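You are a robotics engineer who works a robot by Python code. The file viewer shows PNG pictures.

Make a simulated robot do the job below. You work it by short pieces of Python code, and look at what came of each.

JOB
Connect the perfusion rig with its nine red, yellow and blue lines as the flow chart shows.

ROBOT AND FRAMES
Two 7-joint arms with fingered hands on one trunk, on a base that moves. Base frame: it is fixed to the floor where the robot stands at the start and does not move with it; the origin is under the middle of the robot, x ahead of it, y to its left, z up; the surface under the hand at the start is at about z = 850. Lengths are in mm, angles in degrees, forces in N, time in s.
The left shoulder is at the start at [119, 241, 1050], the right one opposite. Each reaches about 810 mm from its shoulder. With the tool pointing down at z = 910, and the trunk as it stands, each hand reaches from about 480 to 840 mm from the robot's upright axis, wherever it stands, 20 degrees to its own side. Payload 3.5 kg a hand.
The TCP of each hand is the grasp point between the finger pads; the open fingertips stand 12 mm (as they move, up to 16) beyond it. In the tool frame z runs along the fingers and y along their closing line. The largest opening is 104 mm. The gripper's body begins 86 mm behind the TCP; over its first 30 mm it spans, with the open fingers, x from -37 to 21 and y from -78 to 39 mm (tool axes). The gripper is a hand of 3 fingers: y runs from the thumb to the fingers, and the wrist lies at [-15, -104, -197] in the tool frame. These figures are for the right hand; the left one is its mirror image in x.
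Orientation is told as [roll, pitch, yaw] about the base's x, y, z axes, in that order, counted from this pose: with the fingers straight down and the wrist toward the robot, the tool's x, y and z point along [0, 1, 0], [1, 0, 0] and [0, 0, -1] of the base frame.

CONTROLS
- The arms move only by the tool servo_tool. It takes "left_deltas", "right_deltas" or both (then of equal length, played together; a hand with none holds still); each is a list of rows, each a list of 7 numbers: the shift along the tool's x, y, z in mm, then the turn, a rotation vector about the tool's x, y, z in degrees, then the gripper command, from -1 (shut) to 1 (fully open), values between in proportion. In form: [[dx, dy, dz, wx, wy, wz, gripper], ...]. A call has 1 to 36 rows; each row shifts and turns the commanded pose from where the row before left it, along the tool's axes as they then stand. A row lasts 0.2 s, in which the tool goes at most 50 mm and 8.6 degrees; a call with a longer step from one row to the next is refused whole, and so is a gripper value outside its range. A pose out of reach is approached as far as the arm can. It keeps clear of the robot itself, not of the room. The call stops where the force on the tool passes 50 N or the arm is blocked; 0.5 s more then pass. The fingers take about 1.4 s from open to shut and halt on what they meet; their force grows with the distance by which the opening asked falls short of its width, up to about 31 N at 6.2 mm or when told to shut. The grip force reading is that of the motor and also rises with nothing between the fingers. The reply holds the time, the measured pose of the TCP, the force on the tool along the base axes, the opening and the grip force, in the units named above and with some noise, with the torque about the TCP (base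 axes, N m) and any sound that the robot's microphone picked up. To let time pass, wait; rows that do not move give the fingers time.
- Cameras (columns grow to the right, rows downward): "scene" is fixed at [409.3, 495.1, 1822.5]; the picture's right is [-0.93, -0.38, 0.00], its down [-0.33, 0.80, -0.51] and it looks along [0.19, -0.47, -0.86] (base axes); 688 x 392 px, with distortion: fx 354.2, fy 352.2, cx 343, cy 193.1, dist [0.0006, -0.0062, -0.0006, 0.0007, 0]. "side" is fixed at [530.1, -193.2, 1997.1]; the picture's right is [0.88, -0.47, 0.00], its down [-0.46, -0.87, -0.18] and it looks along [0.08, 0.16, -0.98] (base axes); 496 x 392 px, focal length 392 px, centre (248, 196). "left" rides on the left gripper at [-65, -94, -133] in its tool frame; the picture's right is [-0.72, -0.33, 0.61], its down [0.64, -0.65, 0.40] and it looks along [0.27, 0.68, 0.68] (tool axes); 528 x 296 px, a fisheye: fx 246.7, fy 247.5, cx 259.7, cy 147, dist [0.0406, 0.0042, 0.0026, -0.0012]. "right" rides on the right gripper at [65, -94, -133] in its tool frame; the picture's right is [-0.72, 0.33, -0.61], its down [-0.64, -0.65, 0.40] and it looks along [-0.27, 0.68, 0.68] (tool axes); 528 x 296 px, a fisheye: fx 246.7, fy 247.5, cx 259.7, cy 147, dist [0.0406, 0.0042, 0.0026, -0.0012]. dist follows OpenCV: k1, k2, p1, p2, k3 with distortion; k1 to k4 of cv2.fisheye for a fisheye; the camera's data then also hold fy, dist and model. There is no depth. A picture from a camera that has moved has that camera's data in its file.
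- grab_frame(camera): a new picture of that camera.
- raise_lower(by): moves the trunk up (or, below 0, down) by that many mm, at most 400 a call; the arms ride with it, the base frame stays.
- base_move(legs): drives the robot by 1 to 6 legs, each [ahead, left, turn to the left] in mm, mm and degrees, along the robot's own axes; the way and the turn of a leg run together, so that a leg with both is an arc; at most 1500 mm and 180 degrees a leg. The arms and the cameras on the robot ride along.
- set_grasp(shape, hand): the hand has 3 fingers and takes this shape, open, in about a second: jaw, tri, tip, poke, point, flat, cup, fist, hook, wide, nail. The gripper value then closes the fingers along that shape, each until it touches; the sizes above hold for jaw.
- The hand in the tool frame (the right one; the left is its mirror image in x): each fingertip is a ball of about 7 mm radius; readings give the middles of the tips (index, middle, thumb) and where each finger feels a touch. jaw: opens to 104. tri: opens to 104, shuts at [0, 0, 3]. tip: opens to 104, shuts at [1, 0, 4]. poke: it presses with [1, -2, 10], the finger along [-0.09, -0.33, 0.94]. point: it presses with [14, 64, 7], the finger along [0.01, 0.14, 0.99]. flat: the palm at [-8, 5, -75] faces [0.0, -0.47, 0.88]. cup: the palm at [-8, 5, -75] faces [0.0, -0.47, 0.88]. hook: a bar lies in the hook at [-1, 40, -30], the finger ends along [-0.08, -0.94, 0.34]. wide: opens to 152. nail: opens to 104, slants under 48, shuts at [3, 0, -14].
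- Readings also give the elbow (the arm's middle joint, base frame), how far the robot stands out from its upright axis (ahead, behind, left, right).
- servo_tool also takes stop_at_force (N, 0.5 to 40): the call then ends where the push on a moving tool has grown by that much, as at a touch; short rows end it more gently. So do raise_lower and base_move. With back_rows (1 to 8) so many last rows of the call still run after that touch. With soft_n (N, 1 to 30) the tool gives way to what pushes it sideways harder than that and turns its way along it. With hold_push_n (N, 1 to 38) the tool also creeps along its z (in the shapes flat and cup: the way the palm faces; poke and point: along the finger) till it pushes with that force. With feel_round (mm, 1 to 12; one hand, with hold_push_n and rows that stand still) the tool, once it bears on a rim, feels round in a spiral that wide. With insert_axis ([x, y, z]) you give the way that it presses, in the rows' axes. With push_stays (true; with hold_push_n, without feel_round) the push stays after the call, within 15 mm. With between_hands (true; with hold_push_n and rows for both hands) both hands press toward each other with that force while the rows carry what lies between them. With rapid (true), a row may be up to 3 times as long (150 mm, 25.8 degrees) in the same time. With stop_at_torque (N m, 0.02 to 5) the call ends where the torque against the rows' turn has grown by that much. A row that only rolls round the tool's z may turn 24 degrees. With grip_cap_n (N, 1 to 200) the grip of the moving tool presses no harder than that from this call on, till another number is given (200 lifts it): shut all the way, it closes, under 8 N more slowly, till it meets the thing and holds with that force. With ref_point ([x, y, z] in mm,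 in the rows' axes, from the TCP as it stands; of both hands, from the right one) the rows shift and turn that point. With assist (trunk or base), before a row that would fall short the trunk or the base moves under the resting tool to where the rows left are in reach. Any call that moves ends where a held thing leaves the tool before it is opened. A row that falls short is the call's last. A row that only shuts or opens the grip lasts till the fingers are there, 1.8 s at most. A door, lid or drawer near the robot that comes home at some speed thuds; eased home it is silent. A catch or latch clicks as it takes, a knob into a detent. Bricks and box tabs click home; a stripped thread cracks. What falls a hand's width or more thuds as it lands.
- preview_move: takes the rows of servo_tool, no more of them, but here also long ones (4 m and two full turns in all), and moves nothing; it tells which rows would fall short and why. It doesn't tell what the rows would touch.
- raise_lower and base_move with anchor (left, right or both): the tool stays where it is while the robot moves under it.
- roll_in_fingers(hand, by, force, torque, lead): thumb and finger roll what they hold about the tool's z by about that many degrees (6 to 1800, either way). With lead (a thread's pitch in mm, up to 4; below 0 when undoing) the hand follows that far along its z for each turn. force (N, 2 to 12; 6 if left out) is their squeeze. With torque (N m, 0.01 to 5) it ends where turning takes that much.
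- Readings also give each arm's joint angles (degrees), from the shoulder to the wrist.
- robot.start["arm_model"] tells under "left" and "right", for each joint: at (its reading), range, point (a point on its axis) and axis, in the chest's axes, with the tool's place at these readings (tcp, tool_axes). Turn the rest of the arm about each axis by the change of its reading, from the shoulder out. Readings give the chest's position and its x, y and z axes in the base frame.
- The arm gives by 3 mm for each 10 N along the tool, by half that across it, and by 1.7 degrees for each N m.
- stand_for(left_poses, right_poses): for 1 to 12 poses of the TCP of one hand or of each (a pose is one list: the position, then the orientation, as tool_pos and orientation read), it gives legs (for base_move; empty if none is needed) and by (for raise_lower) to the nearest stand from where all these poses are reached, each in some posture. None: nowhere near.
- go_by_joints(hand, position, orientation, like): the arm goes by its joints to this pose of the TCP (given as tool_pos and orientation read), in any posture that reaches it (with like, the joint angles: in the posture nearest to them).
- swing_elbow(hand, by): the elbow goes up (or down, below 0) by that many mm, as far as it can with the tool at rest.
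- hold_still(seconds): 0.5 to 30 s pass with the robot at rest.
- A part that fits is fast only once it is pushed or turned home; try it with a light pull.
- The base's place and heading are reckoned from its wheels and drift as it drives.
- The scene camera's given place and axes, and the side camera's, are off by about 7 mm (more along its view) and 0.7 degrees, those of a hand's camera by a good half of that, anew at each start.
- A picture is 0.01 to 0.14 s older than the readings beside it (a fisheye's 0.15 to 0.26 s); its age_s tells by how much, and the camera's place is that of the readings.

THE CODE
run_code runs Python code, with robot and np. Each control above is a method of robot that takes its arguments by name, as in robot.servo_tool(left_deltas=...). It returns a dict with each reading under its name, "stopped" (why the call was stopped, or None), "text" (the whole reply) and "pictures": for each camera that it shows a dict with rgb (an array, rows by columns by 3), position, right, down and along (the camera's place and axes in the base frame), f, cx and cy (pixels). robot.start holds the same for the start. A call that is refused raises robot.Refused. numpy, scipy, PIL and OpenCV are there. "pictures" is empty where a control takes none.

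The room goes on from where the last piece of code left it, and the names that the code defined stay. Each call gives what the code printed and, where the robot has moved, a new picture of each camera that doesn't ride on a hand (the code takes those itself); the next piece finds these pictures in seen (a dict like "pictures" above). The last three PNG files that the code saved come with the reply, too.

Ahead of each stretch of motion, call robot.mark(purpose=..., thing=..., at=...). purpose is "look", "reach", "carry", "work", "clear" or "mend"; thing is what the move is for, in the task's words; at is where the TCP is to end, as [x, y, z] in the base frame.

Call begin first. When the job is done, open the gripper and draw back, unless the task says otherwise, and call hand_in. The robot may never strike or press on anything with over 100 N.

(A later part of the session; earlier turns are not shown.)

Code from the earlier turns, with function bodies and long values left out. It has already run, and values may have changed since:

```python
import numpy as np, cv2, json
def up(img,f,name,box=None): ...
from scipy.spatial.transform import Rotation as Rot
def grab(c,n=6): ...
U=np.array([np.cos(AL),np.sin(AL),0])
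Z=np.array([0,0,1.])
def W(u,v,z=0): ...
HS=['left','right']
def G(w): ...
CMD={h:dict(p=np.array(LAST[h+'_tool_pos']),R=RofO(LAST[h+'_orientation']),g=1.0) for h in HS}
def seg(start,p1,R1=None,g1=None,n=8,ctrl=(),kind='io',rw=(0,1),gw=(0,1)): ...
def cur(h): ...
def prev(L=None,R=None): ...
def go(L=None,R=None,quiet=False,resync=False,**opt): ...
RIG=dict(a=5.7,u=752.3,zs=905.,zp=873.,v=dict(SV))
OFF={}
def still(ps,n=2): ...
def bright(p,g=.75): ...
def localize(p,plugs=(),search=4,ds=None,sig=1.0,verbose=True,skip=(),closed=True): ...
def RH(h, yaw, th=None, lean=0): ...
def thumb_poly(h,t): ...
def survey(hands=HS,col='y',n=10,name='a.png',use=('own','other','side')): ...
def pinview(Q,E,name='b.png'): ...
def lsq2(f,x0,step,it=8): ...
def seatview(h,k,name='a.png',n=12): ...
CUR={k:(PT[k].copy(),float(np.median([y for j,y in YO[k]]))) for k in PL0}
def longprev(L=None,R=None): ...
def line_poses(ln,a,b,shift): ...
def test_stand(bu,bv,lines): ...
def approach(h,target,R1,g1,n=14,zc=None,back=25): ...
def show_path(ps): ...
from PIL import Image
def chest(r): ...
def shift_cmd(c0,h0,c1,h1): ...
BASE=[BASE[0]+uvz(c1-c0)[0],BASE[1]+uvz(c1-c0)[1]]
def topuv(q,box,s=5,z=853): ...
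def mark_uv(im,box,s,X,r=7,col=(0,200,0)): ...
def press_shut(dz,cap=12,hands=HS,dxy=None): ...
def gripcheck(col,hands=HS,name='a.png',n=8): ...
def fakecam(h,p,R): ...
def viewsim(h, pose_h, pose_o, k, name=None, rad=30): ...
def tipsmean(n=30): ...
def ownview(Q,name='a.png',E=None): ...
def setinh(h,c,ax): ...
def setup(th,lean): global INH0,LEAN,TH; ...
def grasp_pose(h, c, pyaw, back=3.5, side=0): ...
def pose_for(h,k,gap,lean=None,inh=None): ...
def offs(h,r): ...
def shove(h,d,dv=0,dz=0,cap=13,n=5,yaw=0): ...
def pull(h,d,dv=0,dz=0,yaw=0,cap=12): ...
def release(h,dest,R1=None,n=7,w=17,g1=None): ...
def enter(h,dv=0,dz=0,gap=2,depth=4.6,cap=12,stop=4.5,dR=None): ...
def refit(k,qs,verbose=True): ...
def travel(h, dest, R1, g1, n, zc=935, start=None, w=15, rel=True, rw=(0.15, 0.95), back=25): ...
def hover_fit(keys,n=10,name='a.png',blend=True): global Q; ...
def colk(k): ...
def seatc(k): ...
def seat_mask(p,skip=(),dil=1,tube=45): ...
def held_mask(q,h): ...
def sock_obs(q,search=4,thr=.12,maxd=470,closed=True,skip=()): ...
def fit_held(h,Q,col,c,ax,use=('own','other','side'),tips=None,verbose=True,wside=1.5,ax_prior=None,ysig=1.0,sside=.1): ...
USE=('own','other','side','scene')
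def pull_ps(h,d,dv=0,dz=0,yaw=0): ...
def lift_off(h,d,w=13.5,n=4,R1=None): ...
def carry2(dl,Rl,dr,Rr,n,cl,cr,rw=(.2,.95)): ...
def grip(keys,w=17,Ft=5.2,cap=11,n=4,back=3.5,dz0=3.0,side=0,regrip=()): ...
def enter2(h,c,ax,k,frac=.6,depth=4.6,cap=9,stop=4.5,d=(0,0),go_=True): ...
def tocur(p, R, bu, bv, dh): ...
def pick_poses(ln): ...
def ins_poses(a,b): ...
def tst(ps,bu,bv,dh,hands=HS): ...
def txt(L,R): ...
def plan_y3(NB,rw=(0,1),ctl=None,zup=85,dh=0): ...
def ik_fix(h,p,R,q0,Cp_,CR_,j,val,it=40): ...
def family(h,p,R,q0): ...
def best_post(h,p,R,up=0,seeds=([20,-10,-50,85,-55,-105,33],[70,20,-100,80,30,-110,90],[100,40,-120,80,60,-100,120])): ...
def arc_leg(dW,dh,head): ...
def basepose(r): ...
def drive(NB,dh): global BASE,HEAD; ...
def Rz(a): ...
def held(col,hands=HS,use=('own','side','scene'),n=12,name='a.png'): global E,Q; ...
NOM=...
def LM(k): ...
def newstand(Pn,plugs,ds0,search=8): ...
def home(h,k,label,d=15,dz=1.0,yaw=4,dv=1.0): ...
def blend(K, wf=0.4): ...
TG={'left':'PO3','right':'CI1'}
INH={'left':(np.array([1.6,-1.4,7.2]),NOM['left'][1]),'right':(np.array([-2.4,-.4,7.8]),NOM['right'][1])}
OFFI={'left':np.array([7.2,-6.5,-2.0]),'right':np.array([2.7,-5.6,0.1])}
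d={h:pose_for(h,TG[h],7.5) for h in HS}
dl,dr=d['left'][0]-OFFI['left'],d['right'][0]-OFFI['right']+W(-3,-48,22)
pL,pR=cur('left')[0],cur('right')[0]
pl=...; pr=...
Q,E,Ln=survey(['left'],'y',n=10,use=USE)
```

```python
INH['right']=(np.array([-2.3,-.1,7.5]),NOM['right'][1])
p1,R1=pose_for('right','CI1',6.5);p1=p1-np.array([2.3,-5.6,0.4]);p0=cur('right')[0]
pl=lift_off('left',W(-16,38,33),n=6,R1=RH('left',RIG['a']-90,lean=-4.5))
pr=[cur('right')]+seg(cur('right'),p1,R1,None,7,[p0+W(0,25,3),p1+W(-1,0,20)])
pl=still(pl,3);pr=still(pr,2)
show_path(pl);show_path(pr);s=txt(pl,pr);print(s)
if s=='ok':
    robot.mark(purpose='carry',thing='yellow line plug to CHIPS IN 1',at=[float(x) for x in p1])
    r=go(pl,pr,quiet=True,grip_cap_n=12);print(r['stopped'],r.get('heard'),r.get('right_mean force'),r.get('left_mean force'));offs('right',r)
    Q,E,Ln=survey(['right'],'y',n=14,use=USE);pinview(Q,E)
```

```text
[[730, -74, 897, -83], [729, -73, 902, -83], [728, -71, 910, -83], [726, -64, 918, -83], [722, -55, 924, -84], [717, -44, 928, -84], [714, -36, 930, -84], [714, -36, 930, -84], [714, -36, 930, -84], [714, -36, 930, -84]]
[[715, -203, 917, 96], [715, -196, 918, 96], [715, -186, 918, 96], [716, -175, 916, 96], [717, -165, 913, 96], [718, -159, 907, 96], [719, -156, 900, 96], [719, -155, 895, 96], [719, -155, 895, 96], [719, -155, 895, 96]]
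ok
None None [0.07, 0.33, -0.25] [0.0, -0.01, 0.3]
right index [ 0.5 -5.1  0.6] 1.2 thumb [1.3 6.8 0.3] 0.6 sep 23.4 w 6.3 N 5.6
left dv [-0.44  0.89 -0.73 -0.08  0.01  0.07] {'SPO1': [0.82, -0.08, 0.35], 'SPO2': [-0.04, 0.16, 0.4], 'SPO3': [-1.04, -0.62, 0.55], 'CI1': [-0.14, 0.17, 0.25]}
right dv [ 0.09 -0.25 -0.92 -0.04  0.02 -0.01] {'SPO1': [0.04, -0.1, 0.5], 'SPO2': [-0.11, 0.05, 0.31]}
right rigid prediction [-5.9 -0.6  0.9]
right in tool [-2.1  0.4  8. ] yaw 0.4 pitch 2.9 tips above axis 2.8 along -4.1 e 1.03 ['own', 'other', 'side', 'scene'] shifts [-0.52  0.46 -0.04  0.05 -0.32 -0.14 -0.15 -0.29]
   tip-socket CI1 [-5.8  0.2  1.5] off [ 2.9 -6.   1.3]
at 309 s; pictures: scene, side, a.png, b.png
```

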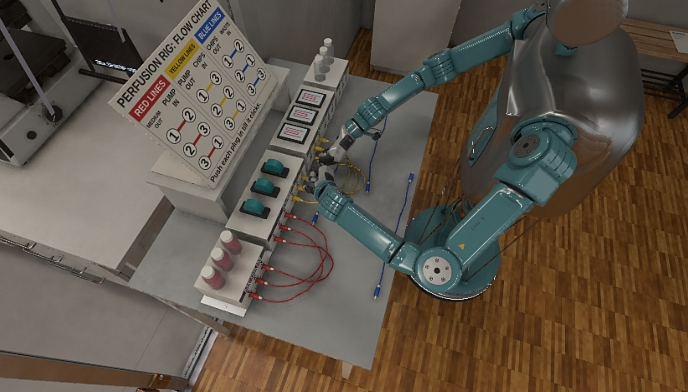

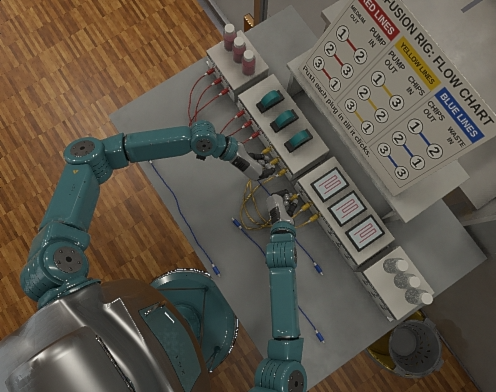

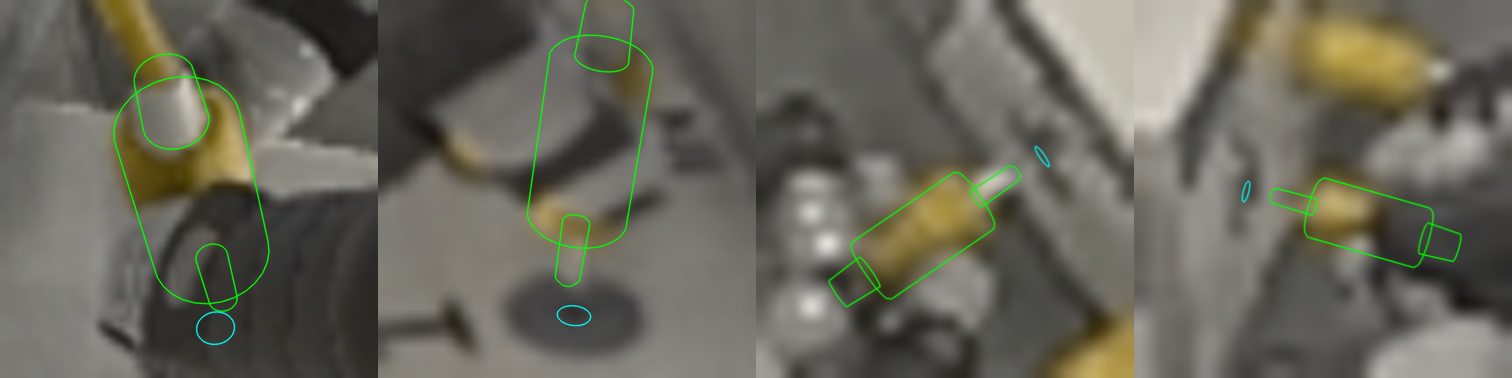

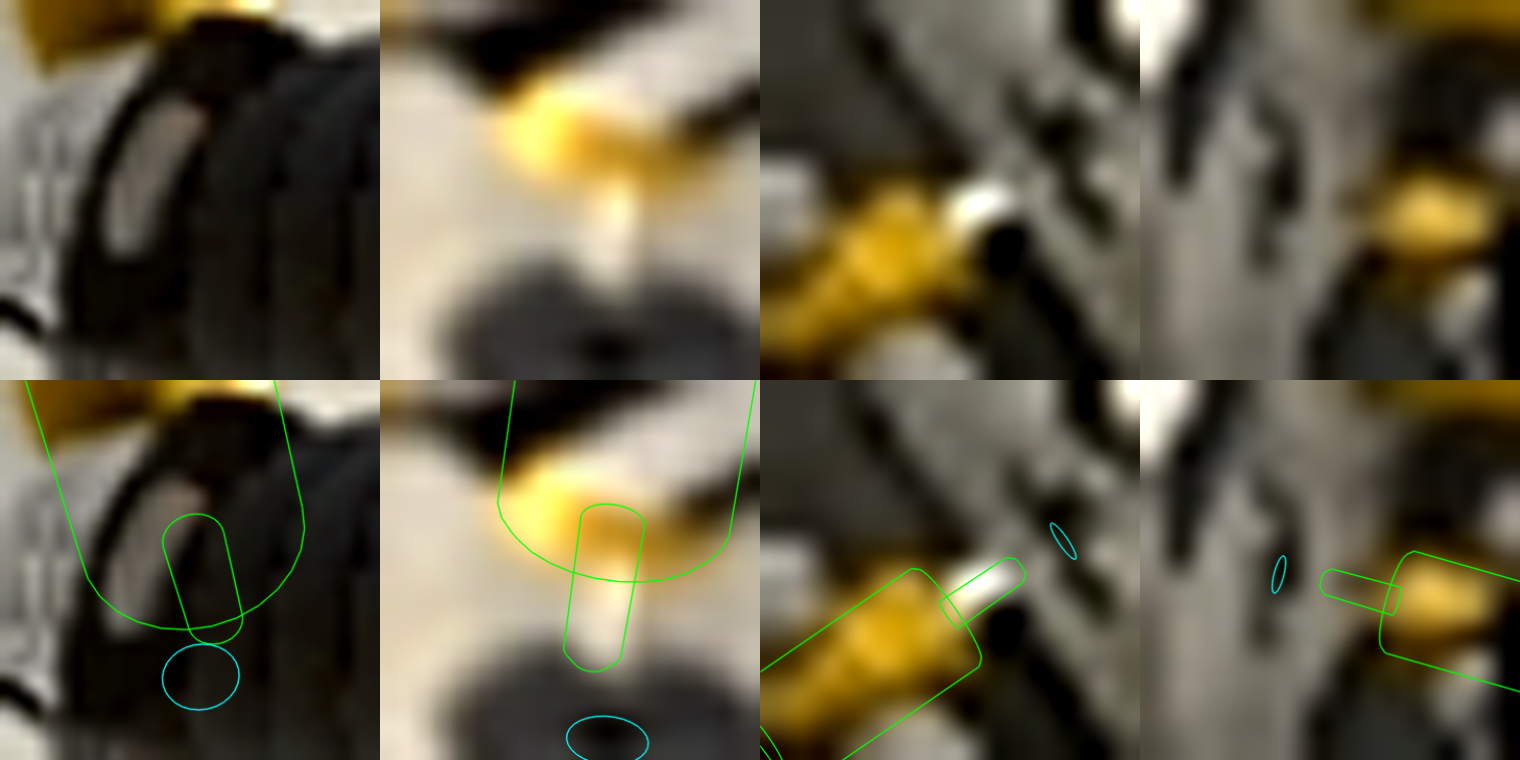

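```python
robot.mark(purpose='work',thing='yellow line plug into CHIPS IN 1',at=[float(x) for x in CMD['right']['p']+U*10.4])
setinh('right',*E['right'])
r=enter('right',0.1,-0.8,5.8,cap=12)
Q,E,Ln=survey(['right'],'y',n=10,use=USE);pinview(Q,E)
```

```text
t 311.7 None
right moved [10.2 -1.5 -1.2] F [-2.6 -0.5  0. ] [[1.1, 8.7, 3.7], [-8.1, -1.6, -59.5], [-1.2, -12.0, 3.2]] None
right index [-0.7 -4.2  0.9] 0.5 thumb [ 0.1  4.8 -0.5] -0.7 sep 20.8 w 6.2 N 11.7
left dv [-0.71  1.13 -0.68 -0.03  0.02  0.03] {'SPO1': [0.71, -0.03, 0.36], 'SPO2': [-0.16, 0.27, 0.39], 'SPO3': [-1.17, -0.38, 0.55]}
right dv [ 1.79  0.54  0.89 -0.02 -0.04 -0.02] {'SPO1': [-0.04, -0.56, 0.52], 'SPO2': [-0.41, -0.02, 0.3], 'SPO3': [0.43, 0.85, 0.37], 'SCI2': [0.49, -0.51, 0.61]}
right rigid prediction [5.2 1.3 0.8]
right in tool [-0.7 -0.7  6.3] yaw -0.1 pitch 2.3 tips above axis 1.6 along -2.4 e 1.04 ['own', 'other', 'side', 'scene'] shifts [ 0.42  0.76  0.04  0.03 -0.16 -0.05  0.21 -0.02]
   tip-socket CI1 [ 2.9 -0.   0.6] off [ 3.3 -5.   1.3]
at 312 s; pictures: scene, side, a.png, b.png
```

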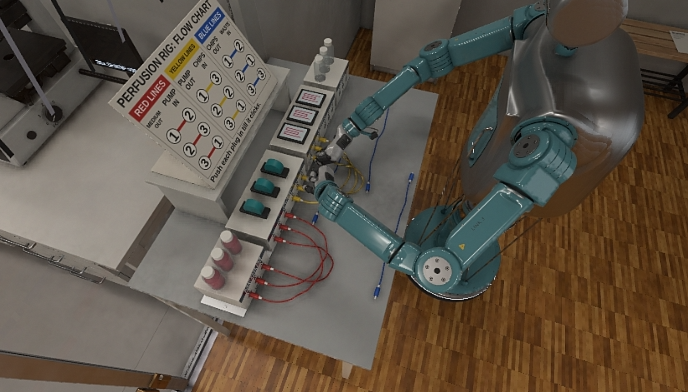

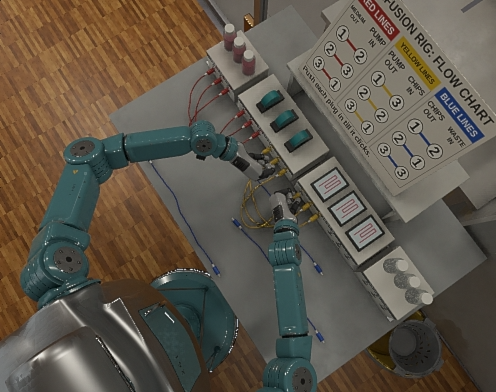

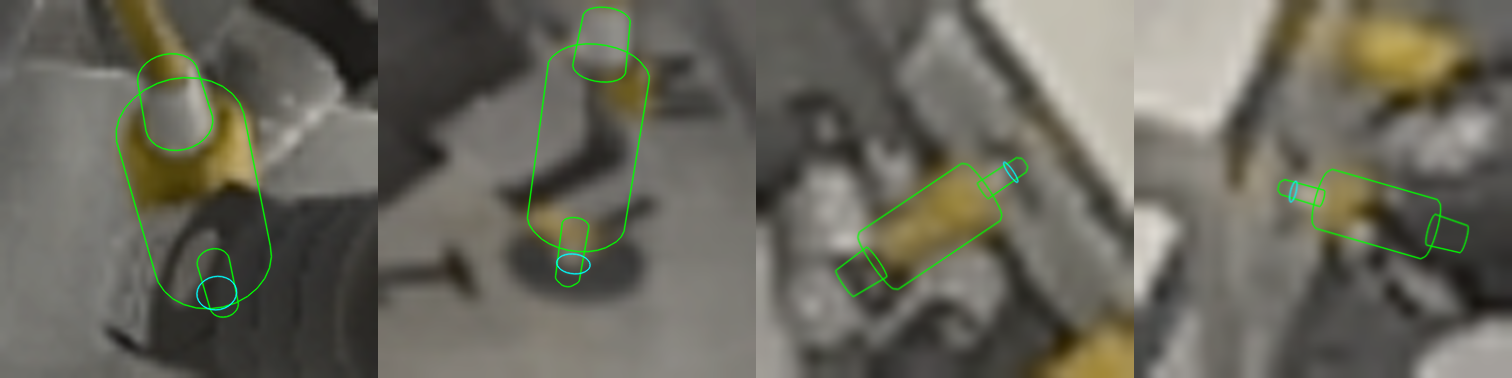

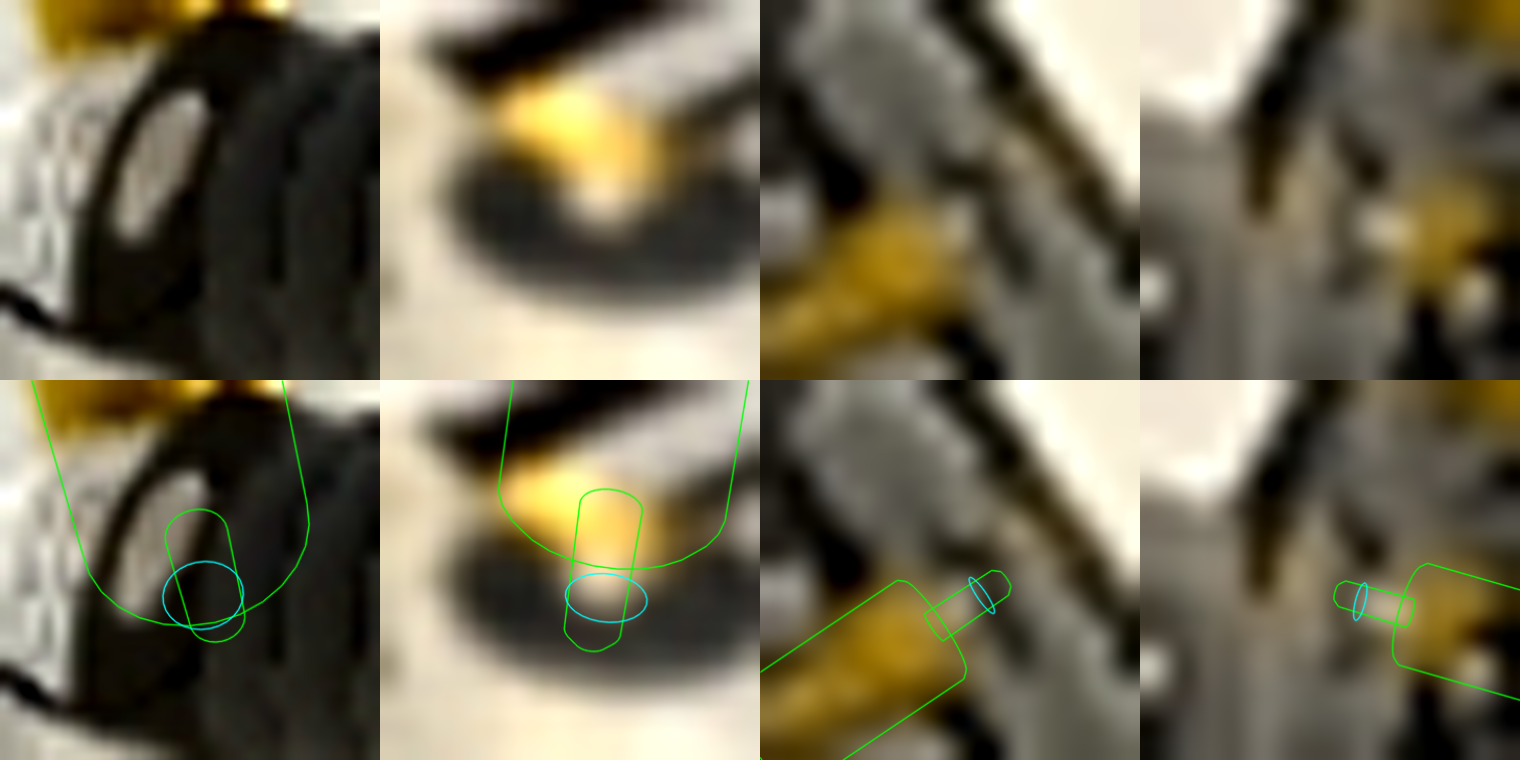

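```python
r=home('right','CI1','yellow line plug in CHIPS IN 1',d=15,dz=1.0)
Ps={c:grab(c,14) for c in ['side','scene']}
box=(400,770,-600,80)
Image.fromarray(np.vstack([topuv(Ps[c],box,2.1,855) for c in ['side','scene']])).save('a.png')
for k in ['B2L','B2R','B1L','B1R']: refit(k,[(Ps['side'],None),(Ps['scene'],None)])
```

```text
t 313.4 None HEARD snap
right moved [9.4 1.5 2.9] F [-15.6  -3.1   0.9] [[1.1, 8.7, 3.7], [-8.1, -1.6, -59.5], [0.3, -12.7, 2.0]]
right index [-0.2 -3.5 -0.5] -0.2 thumb [-0.7  6.1  0.7] -0.5 sep 21.5 w 8.0 N 13.6
t 314.9 None HEARD None
right moved [-3.7 -2.6 -3.8] F [ 3.1 -0.9  0. ]
right index [-1.2 -3.6 -1. ] -1.3 thumb [1.6 5.5 0.7] 1.2 sep 21.5 w 6.7 N 12.1
DONE CI1
B2L side [ 553.  -126.1  856.6] 103.6 0.65
B2L scene [ 553.1 -126.1  856.6] 102.2 0.77
B2R side [ 570.3 -521.9  856.6] -84.0 0.9
B2R scene [ 567.6 -526.4  856.6] -36.7 1.52
B1L side [675.5  30.  856.6] 104.8 1.24
B1L scene [675.8  30.2 856.6] 96.3 1.43
B1R side [ 675.6 -367.1  856.6] -82.7 0.77
B1R scene [ 683.6 -368.8  856.6] -61.1 1.39
at 315 s; pictures: scene, side, a.png
```

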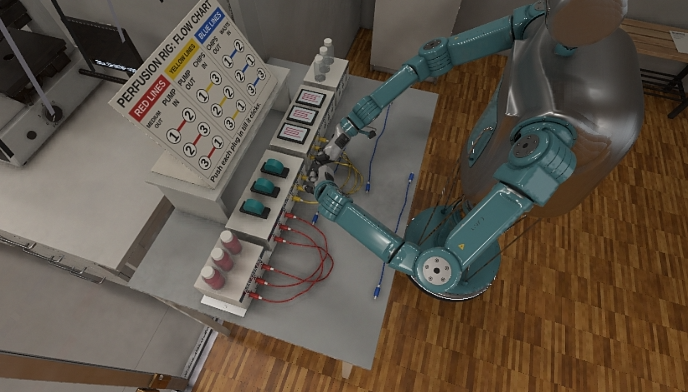

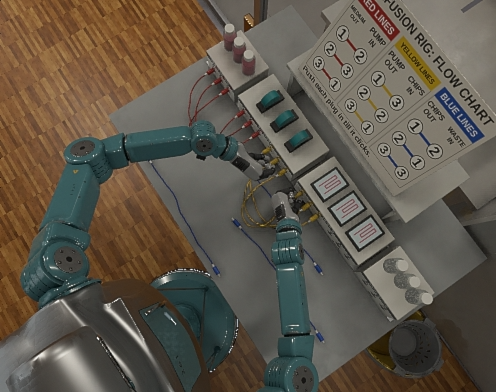

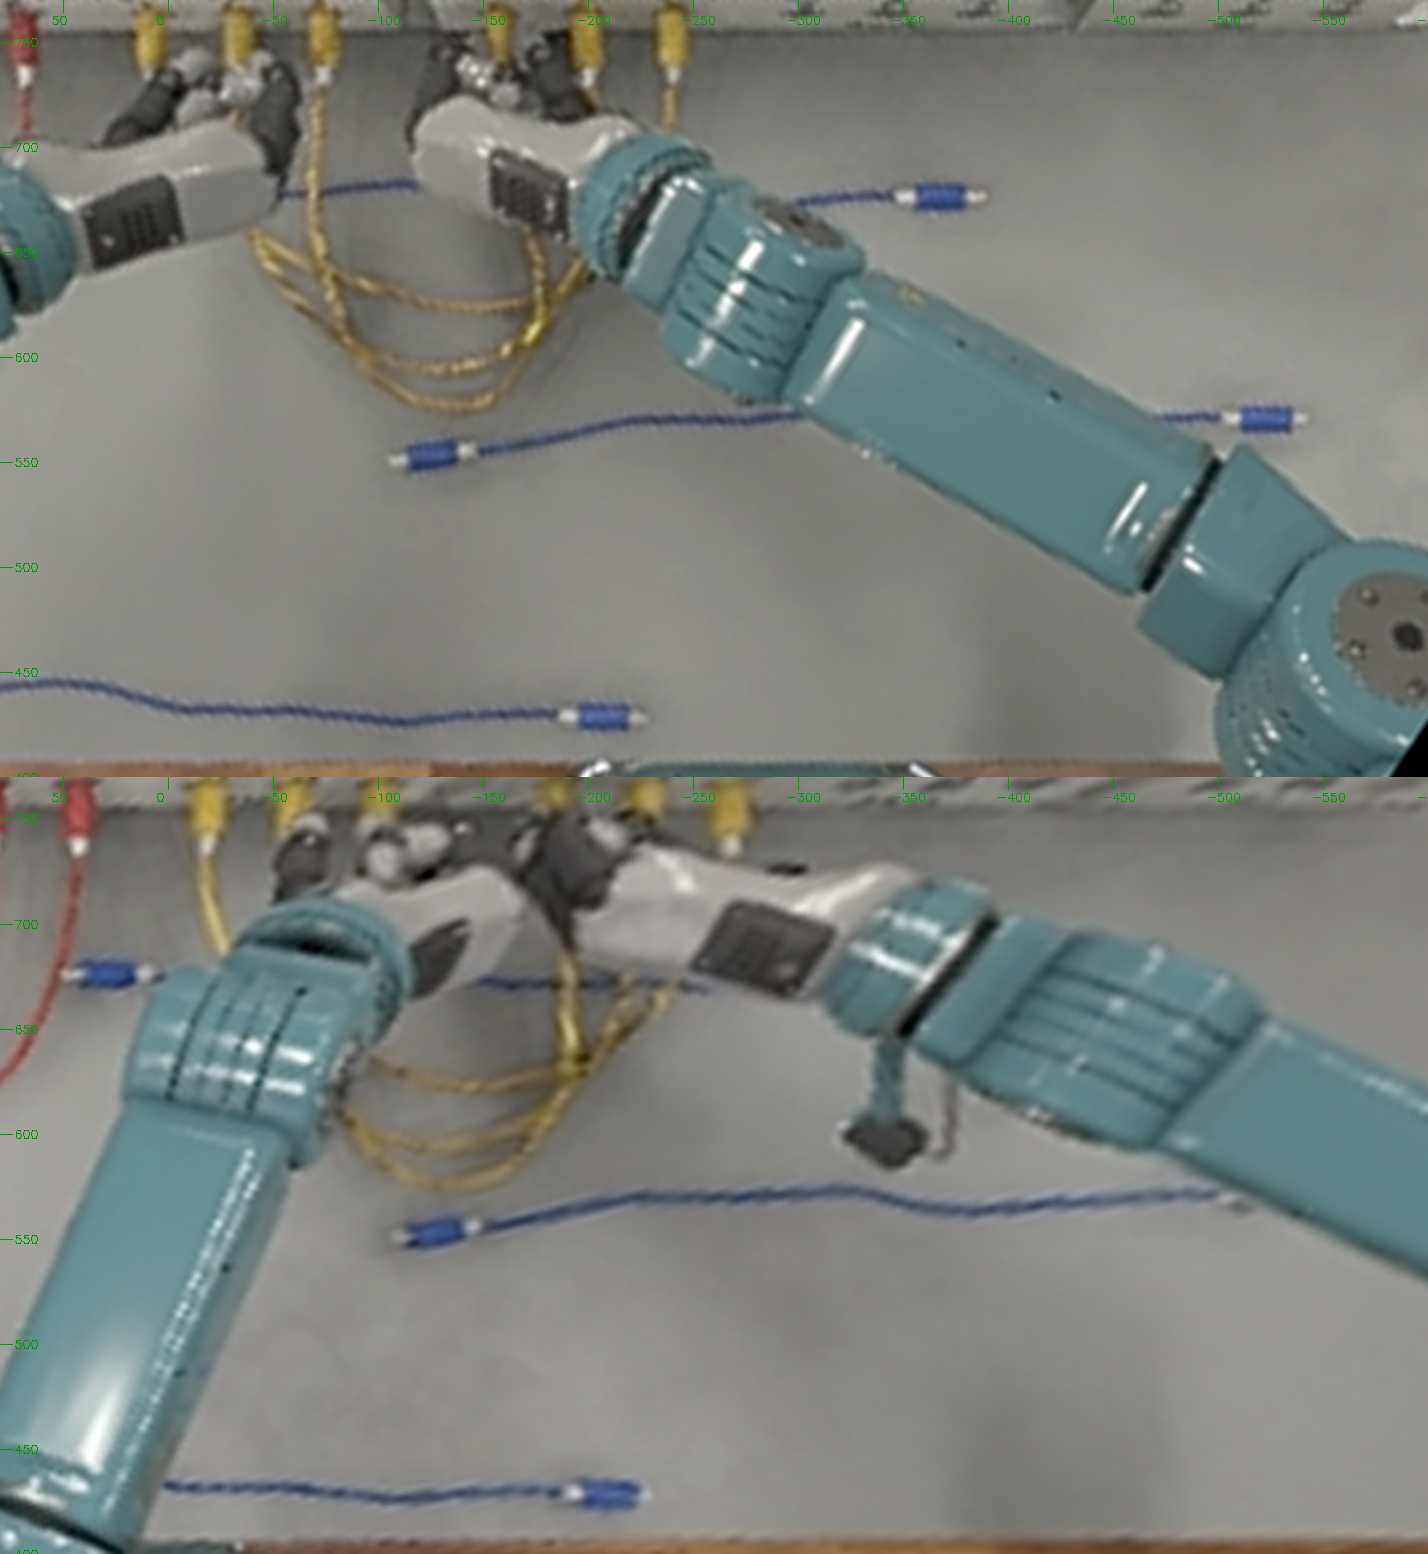

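```python
CUR['B1R']=(W(675.7,-367.1,RIG['zp']),-83);CUR['B2L']=(W(553,-126.1,RIG['zp']),103);CUR['B2R']=(W(570.3,-521.9,RIG['zp']),-84.4)
def chain(h,start,poses,step=7.):
    out=[];s=start
    for p,R in poses:
        n=int(max(1,np.ceil(np.degrees(np.linalg.norm(Rot.from_matrix(s[1].T@R).as_rotvec()))/step),np.ceil(np.linalg.norm(p-s[0])/80)))
        out+=seg(s,p,R,None,n,kind='lin');s=out[-1]
    return out
for bv in (-298,-350,-400):
  for vL in (-280,):
    T_=lambda p,R:tocur(p,R,BASE[0],bv,0)
    gL=grasp_pose('left',W(678,vL,RIG['zp']),97);gR=grasp_pose('right',W(680,vL-397,RIG['zp']),-83)
    L=chain('left',cur('left'),[T_(gL[0]+Z*70,gL[1]),T_(gL[0]-Z*4,gL[1]),T_(gL[0]+Z*60,gL[1])])
    R_=chain('right',cur('right'),[T_(gR[0]+Z*20,gR[1])])
    print(bv,vL,'B1L',txt(L,R_))
    gL=grasp_pose('left',*CUR['B2L']);gR=grasp_pose('right',*CUR['B2R'])
    L=chain('left',cur('left'),[T_(gL[0]+Z*70,gL[1]),T_(gL[0]-Z*4,gL[1]),T_(gL[0]+Z*90,gL[1])])
    R_=chain('right',cur('right'),[T_(gR[0]+Z*70,gR[1]),T_(gR[0]-Z*4,gR[1]),T_(gR[0]+Z*90,gR[1])])
    print(bv,'B2',txt(L,R_))
gR=grasp_pose('right',*CUR['B1R'])
R_=chain('right',cur('right'),[(gR[0]+Z*70,gR[1]),(gR[0]-Z*4,gR[1]),(gR[0]+W(3,-310,15),gR[1])]);print('B1R',txt(None,R_))
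```

```text
-298 -280 B1L ok
-298 B2 ok
-350 -280 B1L ok
-350 B2 ok
-400 -280 B1L ok
-400 B2 ok
B1R ok
at 315 s; pictures: scene, side
```

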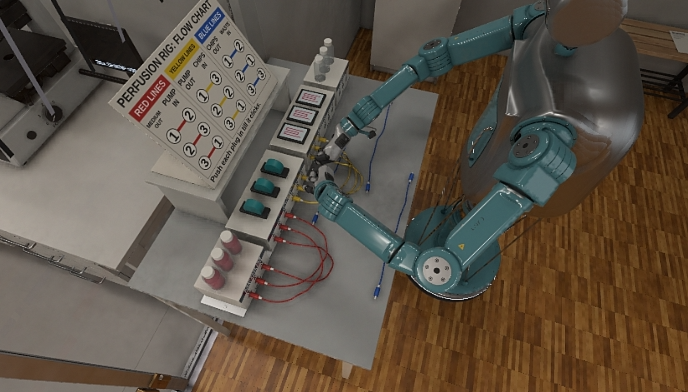

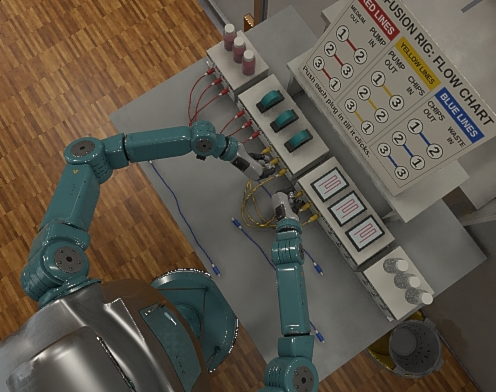

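```python
for vL,yw in ((-300,97),(-285,105),(-300,105)):
    gL=grasp_pose('left',W(678,vL,RIG['zp']),yw);gR=grasp_pose('right',W(680,vL-397,RIG['zp']),-83)
    print(vL,yw,txt(chain('left',cur('left'),[(gL[0]+Z*70,gL[1]),(gL[0]-Z*4,gL[1]),(gL[0]+Z*60,gL[1])]),chain('right',cur('right'),[(gR[0]+Z*20,gR[1])])))
K={'right':'B1R'};h='right'
gp,gR=grasp_pose(h,*CUR['B1R']);ps=still(travel(h,gp+Z*17-np.array([1.0,-4.5,0]),gR,G(17),19,zc=935,w=14,back=15,rw=(.17,.97)),2);show_path(ps)
r=prev(None,ps)
if 'every row' in r['text']:
    robot.mark(purpose='reach',thing='right plug of the far blue line',at=[float(x) for x in ps[-1][0]])
    r=go(None,ps);print(r['right_joint angles']);hover_fit(K)
```

```text
-300 97 left  row 15, 16 (row 15: joint 2 at its end (1 is at the shoulder); short by 53.0 mm and 0.0 degrees; the last pose is in reach with t
-285 105 left  row 15, 16, 17 (row 15: joint 2 at its end (1 is at the shoulder); short by 6.0 mm and 2.0 degrees; the last pose is in reach wit
-300 105 left  row 14, 15, 16, 17 (row 14: the arm would meet the robot's body; short by 3.0 mm and 1.0 degrees; the last pose is in reach with 
[[732, -155, 894, 97], [731, -155, 899, 97], [730, -156, 905, 97], [728, -158, 912, 97], [726, -162, 918, 97], [723, -168, 924, 92], [719, -177, 928, 85], [715, -189, 932, 78], [710, -205, 934, 71], [705, -223, 934, 64], [700, -244, 933, 56], [695, -265, 930, 48], [690, -286, 926, 41], [686, -306, 921, 34], [682, -323, 914, 27], [679, -337, 907, 21], [677, -347, 899, 16], [676, -353, 892, 11], [676, -356, 884, 7], [675, -357, 878, 7], [675, -357, 878, 7], [675, -357, 878, 7]]
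right_deltas 22 max step 22.3 7.6
every row is in reach
right fingertips at the last pose, as now bent (base frame): [[716.0, -287.0, 876.0], [696.0, -251.0, 926.0], [695.0, -292.0, 878.0]]
t 320.1 stopped: None
  left [[713.1, 35.7, 928.5], [45.3, -4.3, -84.2], [0.1, -0.7, 0.0], 12.3, 0.0]
  right [[705.6, -284.8, 879.1], [-44.8, -4.9, 7.3], [0.1, 0.0, 0.2], 16.0, 0.1]
  extra {'left_mean force': [0.2, -0.46, 0.04], 'right_mean force': [0.59, 0.08, -0.11], "right joints allow a turn about the tool's z of": [30.0, -100.0]}
[56.3, -6.6, -79.7, 61.7, -7.8, -100.6, 49.2]
right dv [ 0.52  1.66  0.82 -0.01 -0.03  0.05] {'CO1': [-0.02, -0.04, 0.2], 'CO2': [0.04, -0.0, 0.18]}
right B1R moved [-0.4  1.4  0. ] yaw -84.5 was -83 e 1.14 off [ 1.8 -4.   0.1]
at 320 s; pictures: scene, side, a.png
```

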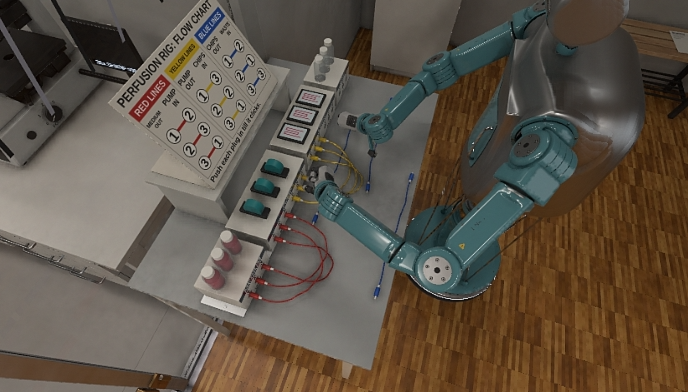

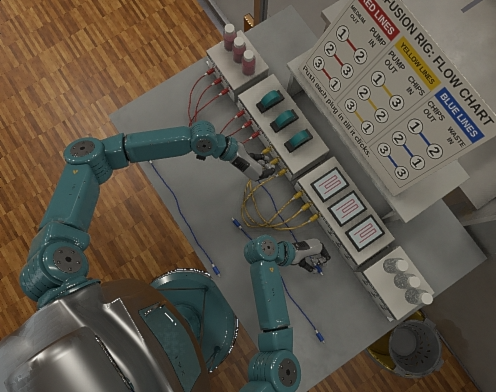

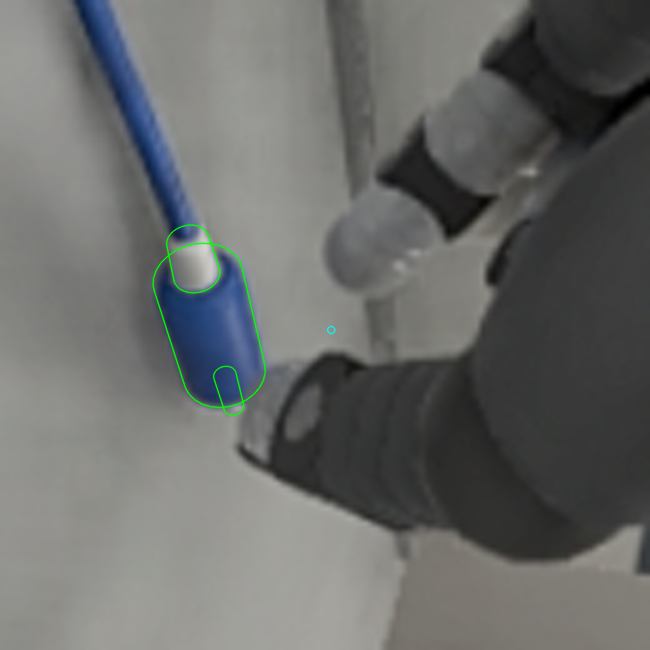

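```python
blend(K,.5)
robot.mark(purpose='reach',thing='right plug of the far blue line',at=[float(x) for x in CUR['B1R'][0]-OFF['right']])
r=grip(K,dz0=2.6,Ft=4.8,cap=12)
Q={h:localize(grab(h,10))['q'] for h in HS};ownview(Q)
Image.fromarray(np.vstack([topuv(grab(c,10),(560,770,-420,80),3,855) for c in ['side','scene']])).save('b.png')
```

```text
right along -1.3 across 0.5 OFF [ 1.8 -4.   0.3]
right press 4.41 [None, None, [1.5, -19.4, 11.7]] [[-0.2, 14.4, 3.9], [-9.0, -3.8, -46.9], [-2.1, -15.8, 2.6]]
t 323.1 None
right F [-0.69, 0.43, 5.11] [[1.2, 10.3, 3.4], [-9.2, -3.5, -52.0], [-2.3, -11.1, 3.0]]
right index [ 0.4 -3.3  1.9] 1.9 thumb [1.9 4.4 0.3] 1.2 sep 21.7 w 6.6 N 12.6
left dv [-0.4   1.04 -0.73 -0.1   0.01  0.04] {'SPO1': [0.73, -0.09, 0.32], 'SPO2': [-0.13, 0.14, 0.41], 'SPO3': [-1.12, -0.47, 0.51], 'SCI1': [0.06, 0.36, 0.3], 'SCI2': [-0.36, 0.37, 0.33], 'SCI3': [0.31, -0.25, 0.3], 'CO1': [-0.16, -0.02, 0.25], 'CO2': [-0.0, -0.02, 0.13]}
right dv [ 0.23  1.14  0.19 -0.03 -0.01  0.03] {'CO1': [-0.11, -0.06, 0.2], 'CO2': [0.28, 0.05, 0.28]}
at 323 s; pictures: scene, side, a.png, b.png
```

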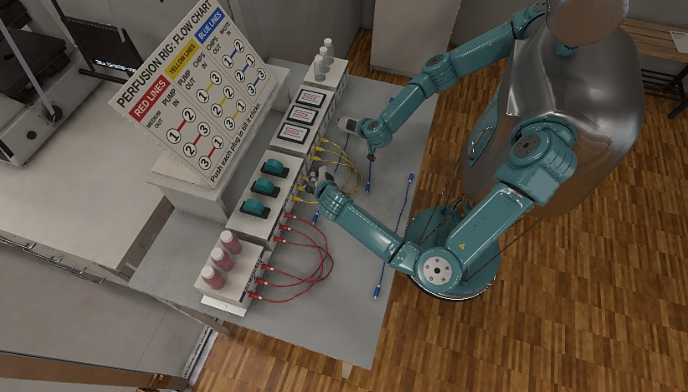

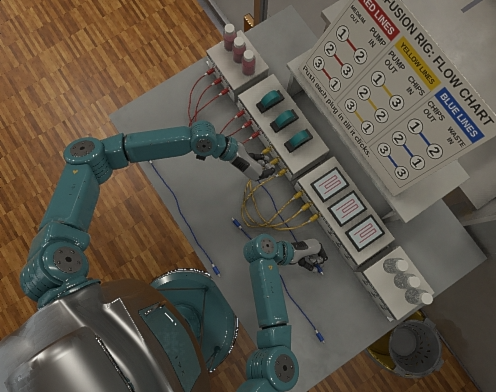

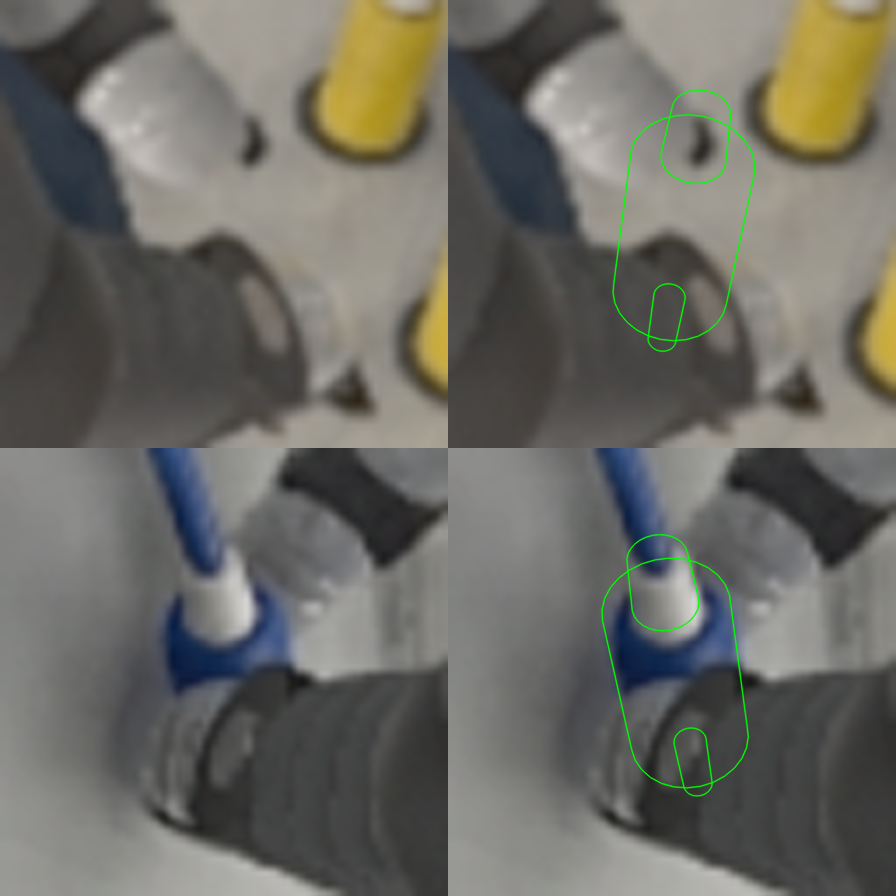

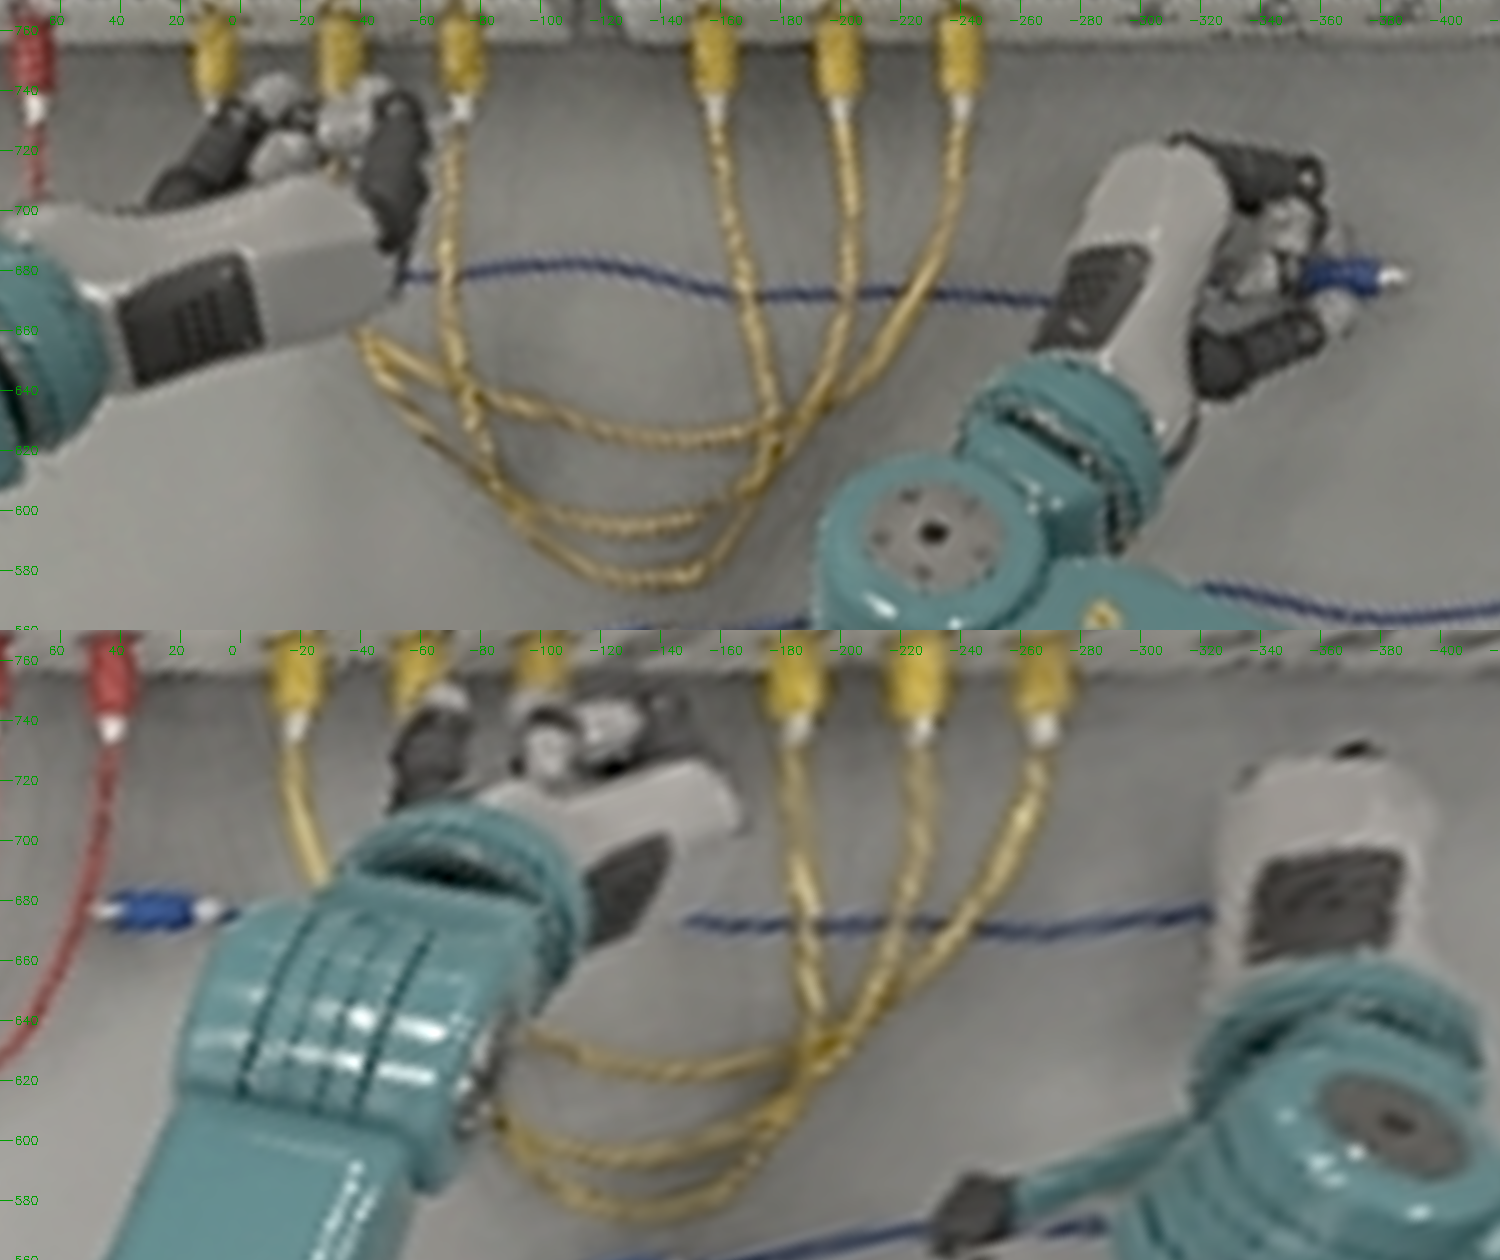

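```python
p0,R0_,g=cur('right');t=p0+W(6,-226,16)
pr=seg(cur('right'),t,None,None,17,[p0+W(2,-6,18),p0+W(5,-60,16)])
gp,gR=grasp_pose('left',W(680,-196,RIG['zp']),97);tl=gp+Z*62-np.array([5.,-5,-1.2]);p0=cur('left')[0]
pl=seg(cur('left'),tl,gR,G(17),17,[p0+W(-25,-20,10),tl+W(0,30,10)],'io',(0,1),(.3,.7))
show_path(pl);show_path(pr);r=prev(pl,pr)
if 'every row' in r['text']:
    robot.mark(purpose='carry',thing='far blue line, drawn out from under the yellow loops',at=[float(x) for x in t])
    r=go(pl,pr,grip_cap_n=12);offs('right',r)
    Ps={c:grab(c,10) for c in ['side','scene']}
    Image.fromarray(np.vstack([topuv(Ps[c],(540,770,-640,60),2.1,855) for c in ['side','scene']])).save('b.png')
    up(bright(grab('left',6))['rgb'],2.5,'a.png')
```

```text
[[711, -38, 930, -81], [708, -42, 932, -77], [705, -47, 933, -73], [701, -55, 934, -68], [697, -64, 934, -62], [694, -76, 935, -55], [690, -90, 935, -49], [687, -105, 934, -42], [684, -120, 934, -35], [682, -135, 933, -28], [680, -149, 932, -22], [678, -162, 930, -15], [677, -173, 929, -10], [677, -181, 927, -4], [676, -188, 926, 0], [676, -193, 925, 4], [676, -196, 924, 7]]
[[675, -357, 859, 6], [675, -359, 861, 6], [675, -361, 863, 6], [676, -365, 866, 6], [676, -371, 868, 6], [677, -379, 869, 6], [677, -389, 871, 6], [678, -402, 872, 6], [678, -418, 873, 6], [679, -436, 873, 6], [679, -457, 873, 6], [680, -479, 874, 6], [680, -502, 874, 6], [680, -525, 874, 6], [680, -547, 874, 6], [681, -566, 874, 6], [681, -583, 874, 6]]
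left_deltas 17 max step 15.6 6.9
right_deltas 17 max step 23.0 0.0
every row is in reach
left fingertips at the last pose, as now bent (base frame): [[705.0, -123.0, 921.0], [688.0, -155.0, 962.0], [676.0, -127.0, 920.0]]
right fingertips at the last pose, as now bent (base frame): [[747.0, -510.0, 871.0], [726.0, -480.0, 916.0], [726.0, -515.0, 873.0]]
t 327.0 stopped: None
  left [[692.2, -127.6, 923.8], [44.9, -4.7, 7.2], [0.2, 0.1, 0.1], 15.2, 0.0]
  right [[737.8, -510.0, 873.2], [-44.9, -4.9, 6.5], [-0.4, -0.5, -0.5], 4.4, 5.4]
  extra {'right_touch': [[2.4, 5.4, 4.9], None, [-0.2, -7.2, 5.1]], "left joints allow a turn about the tool's z of": [110.0, -40.0], "right joints allow a turn about the tool's z of": [80.0, -130.0]}
right index [ 1.7 -5.1 -0.5] 1.3 thumb [1.7 4.3 2.1] 2.3 sep 22.3 w 4.4 N 5.4
at 327 s; pictures: scene, side, b.png, a.png
```

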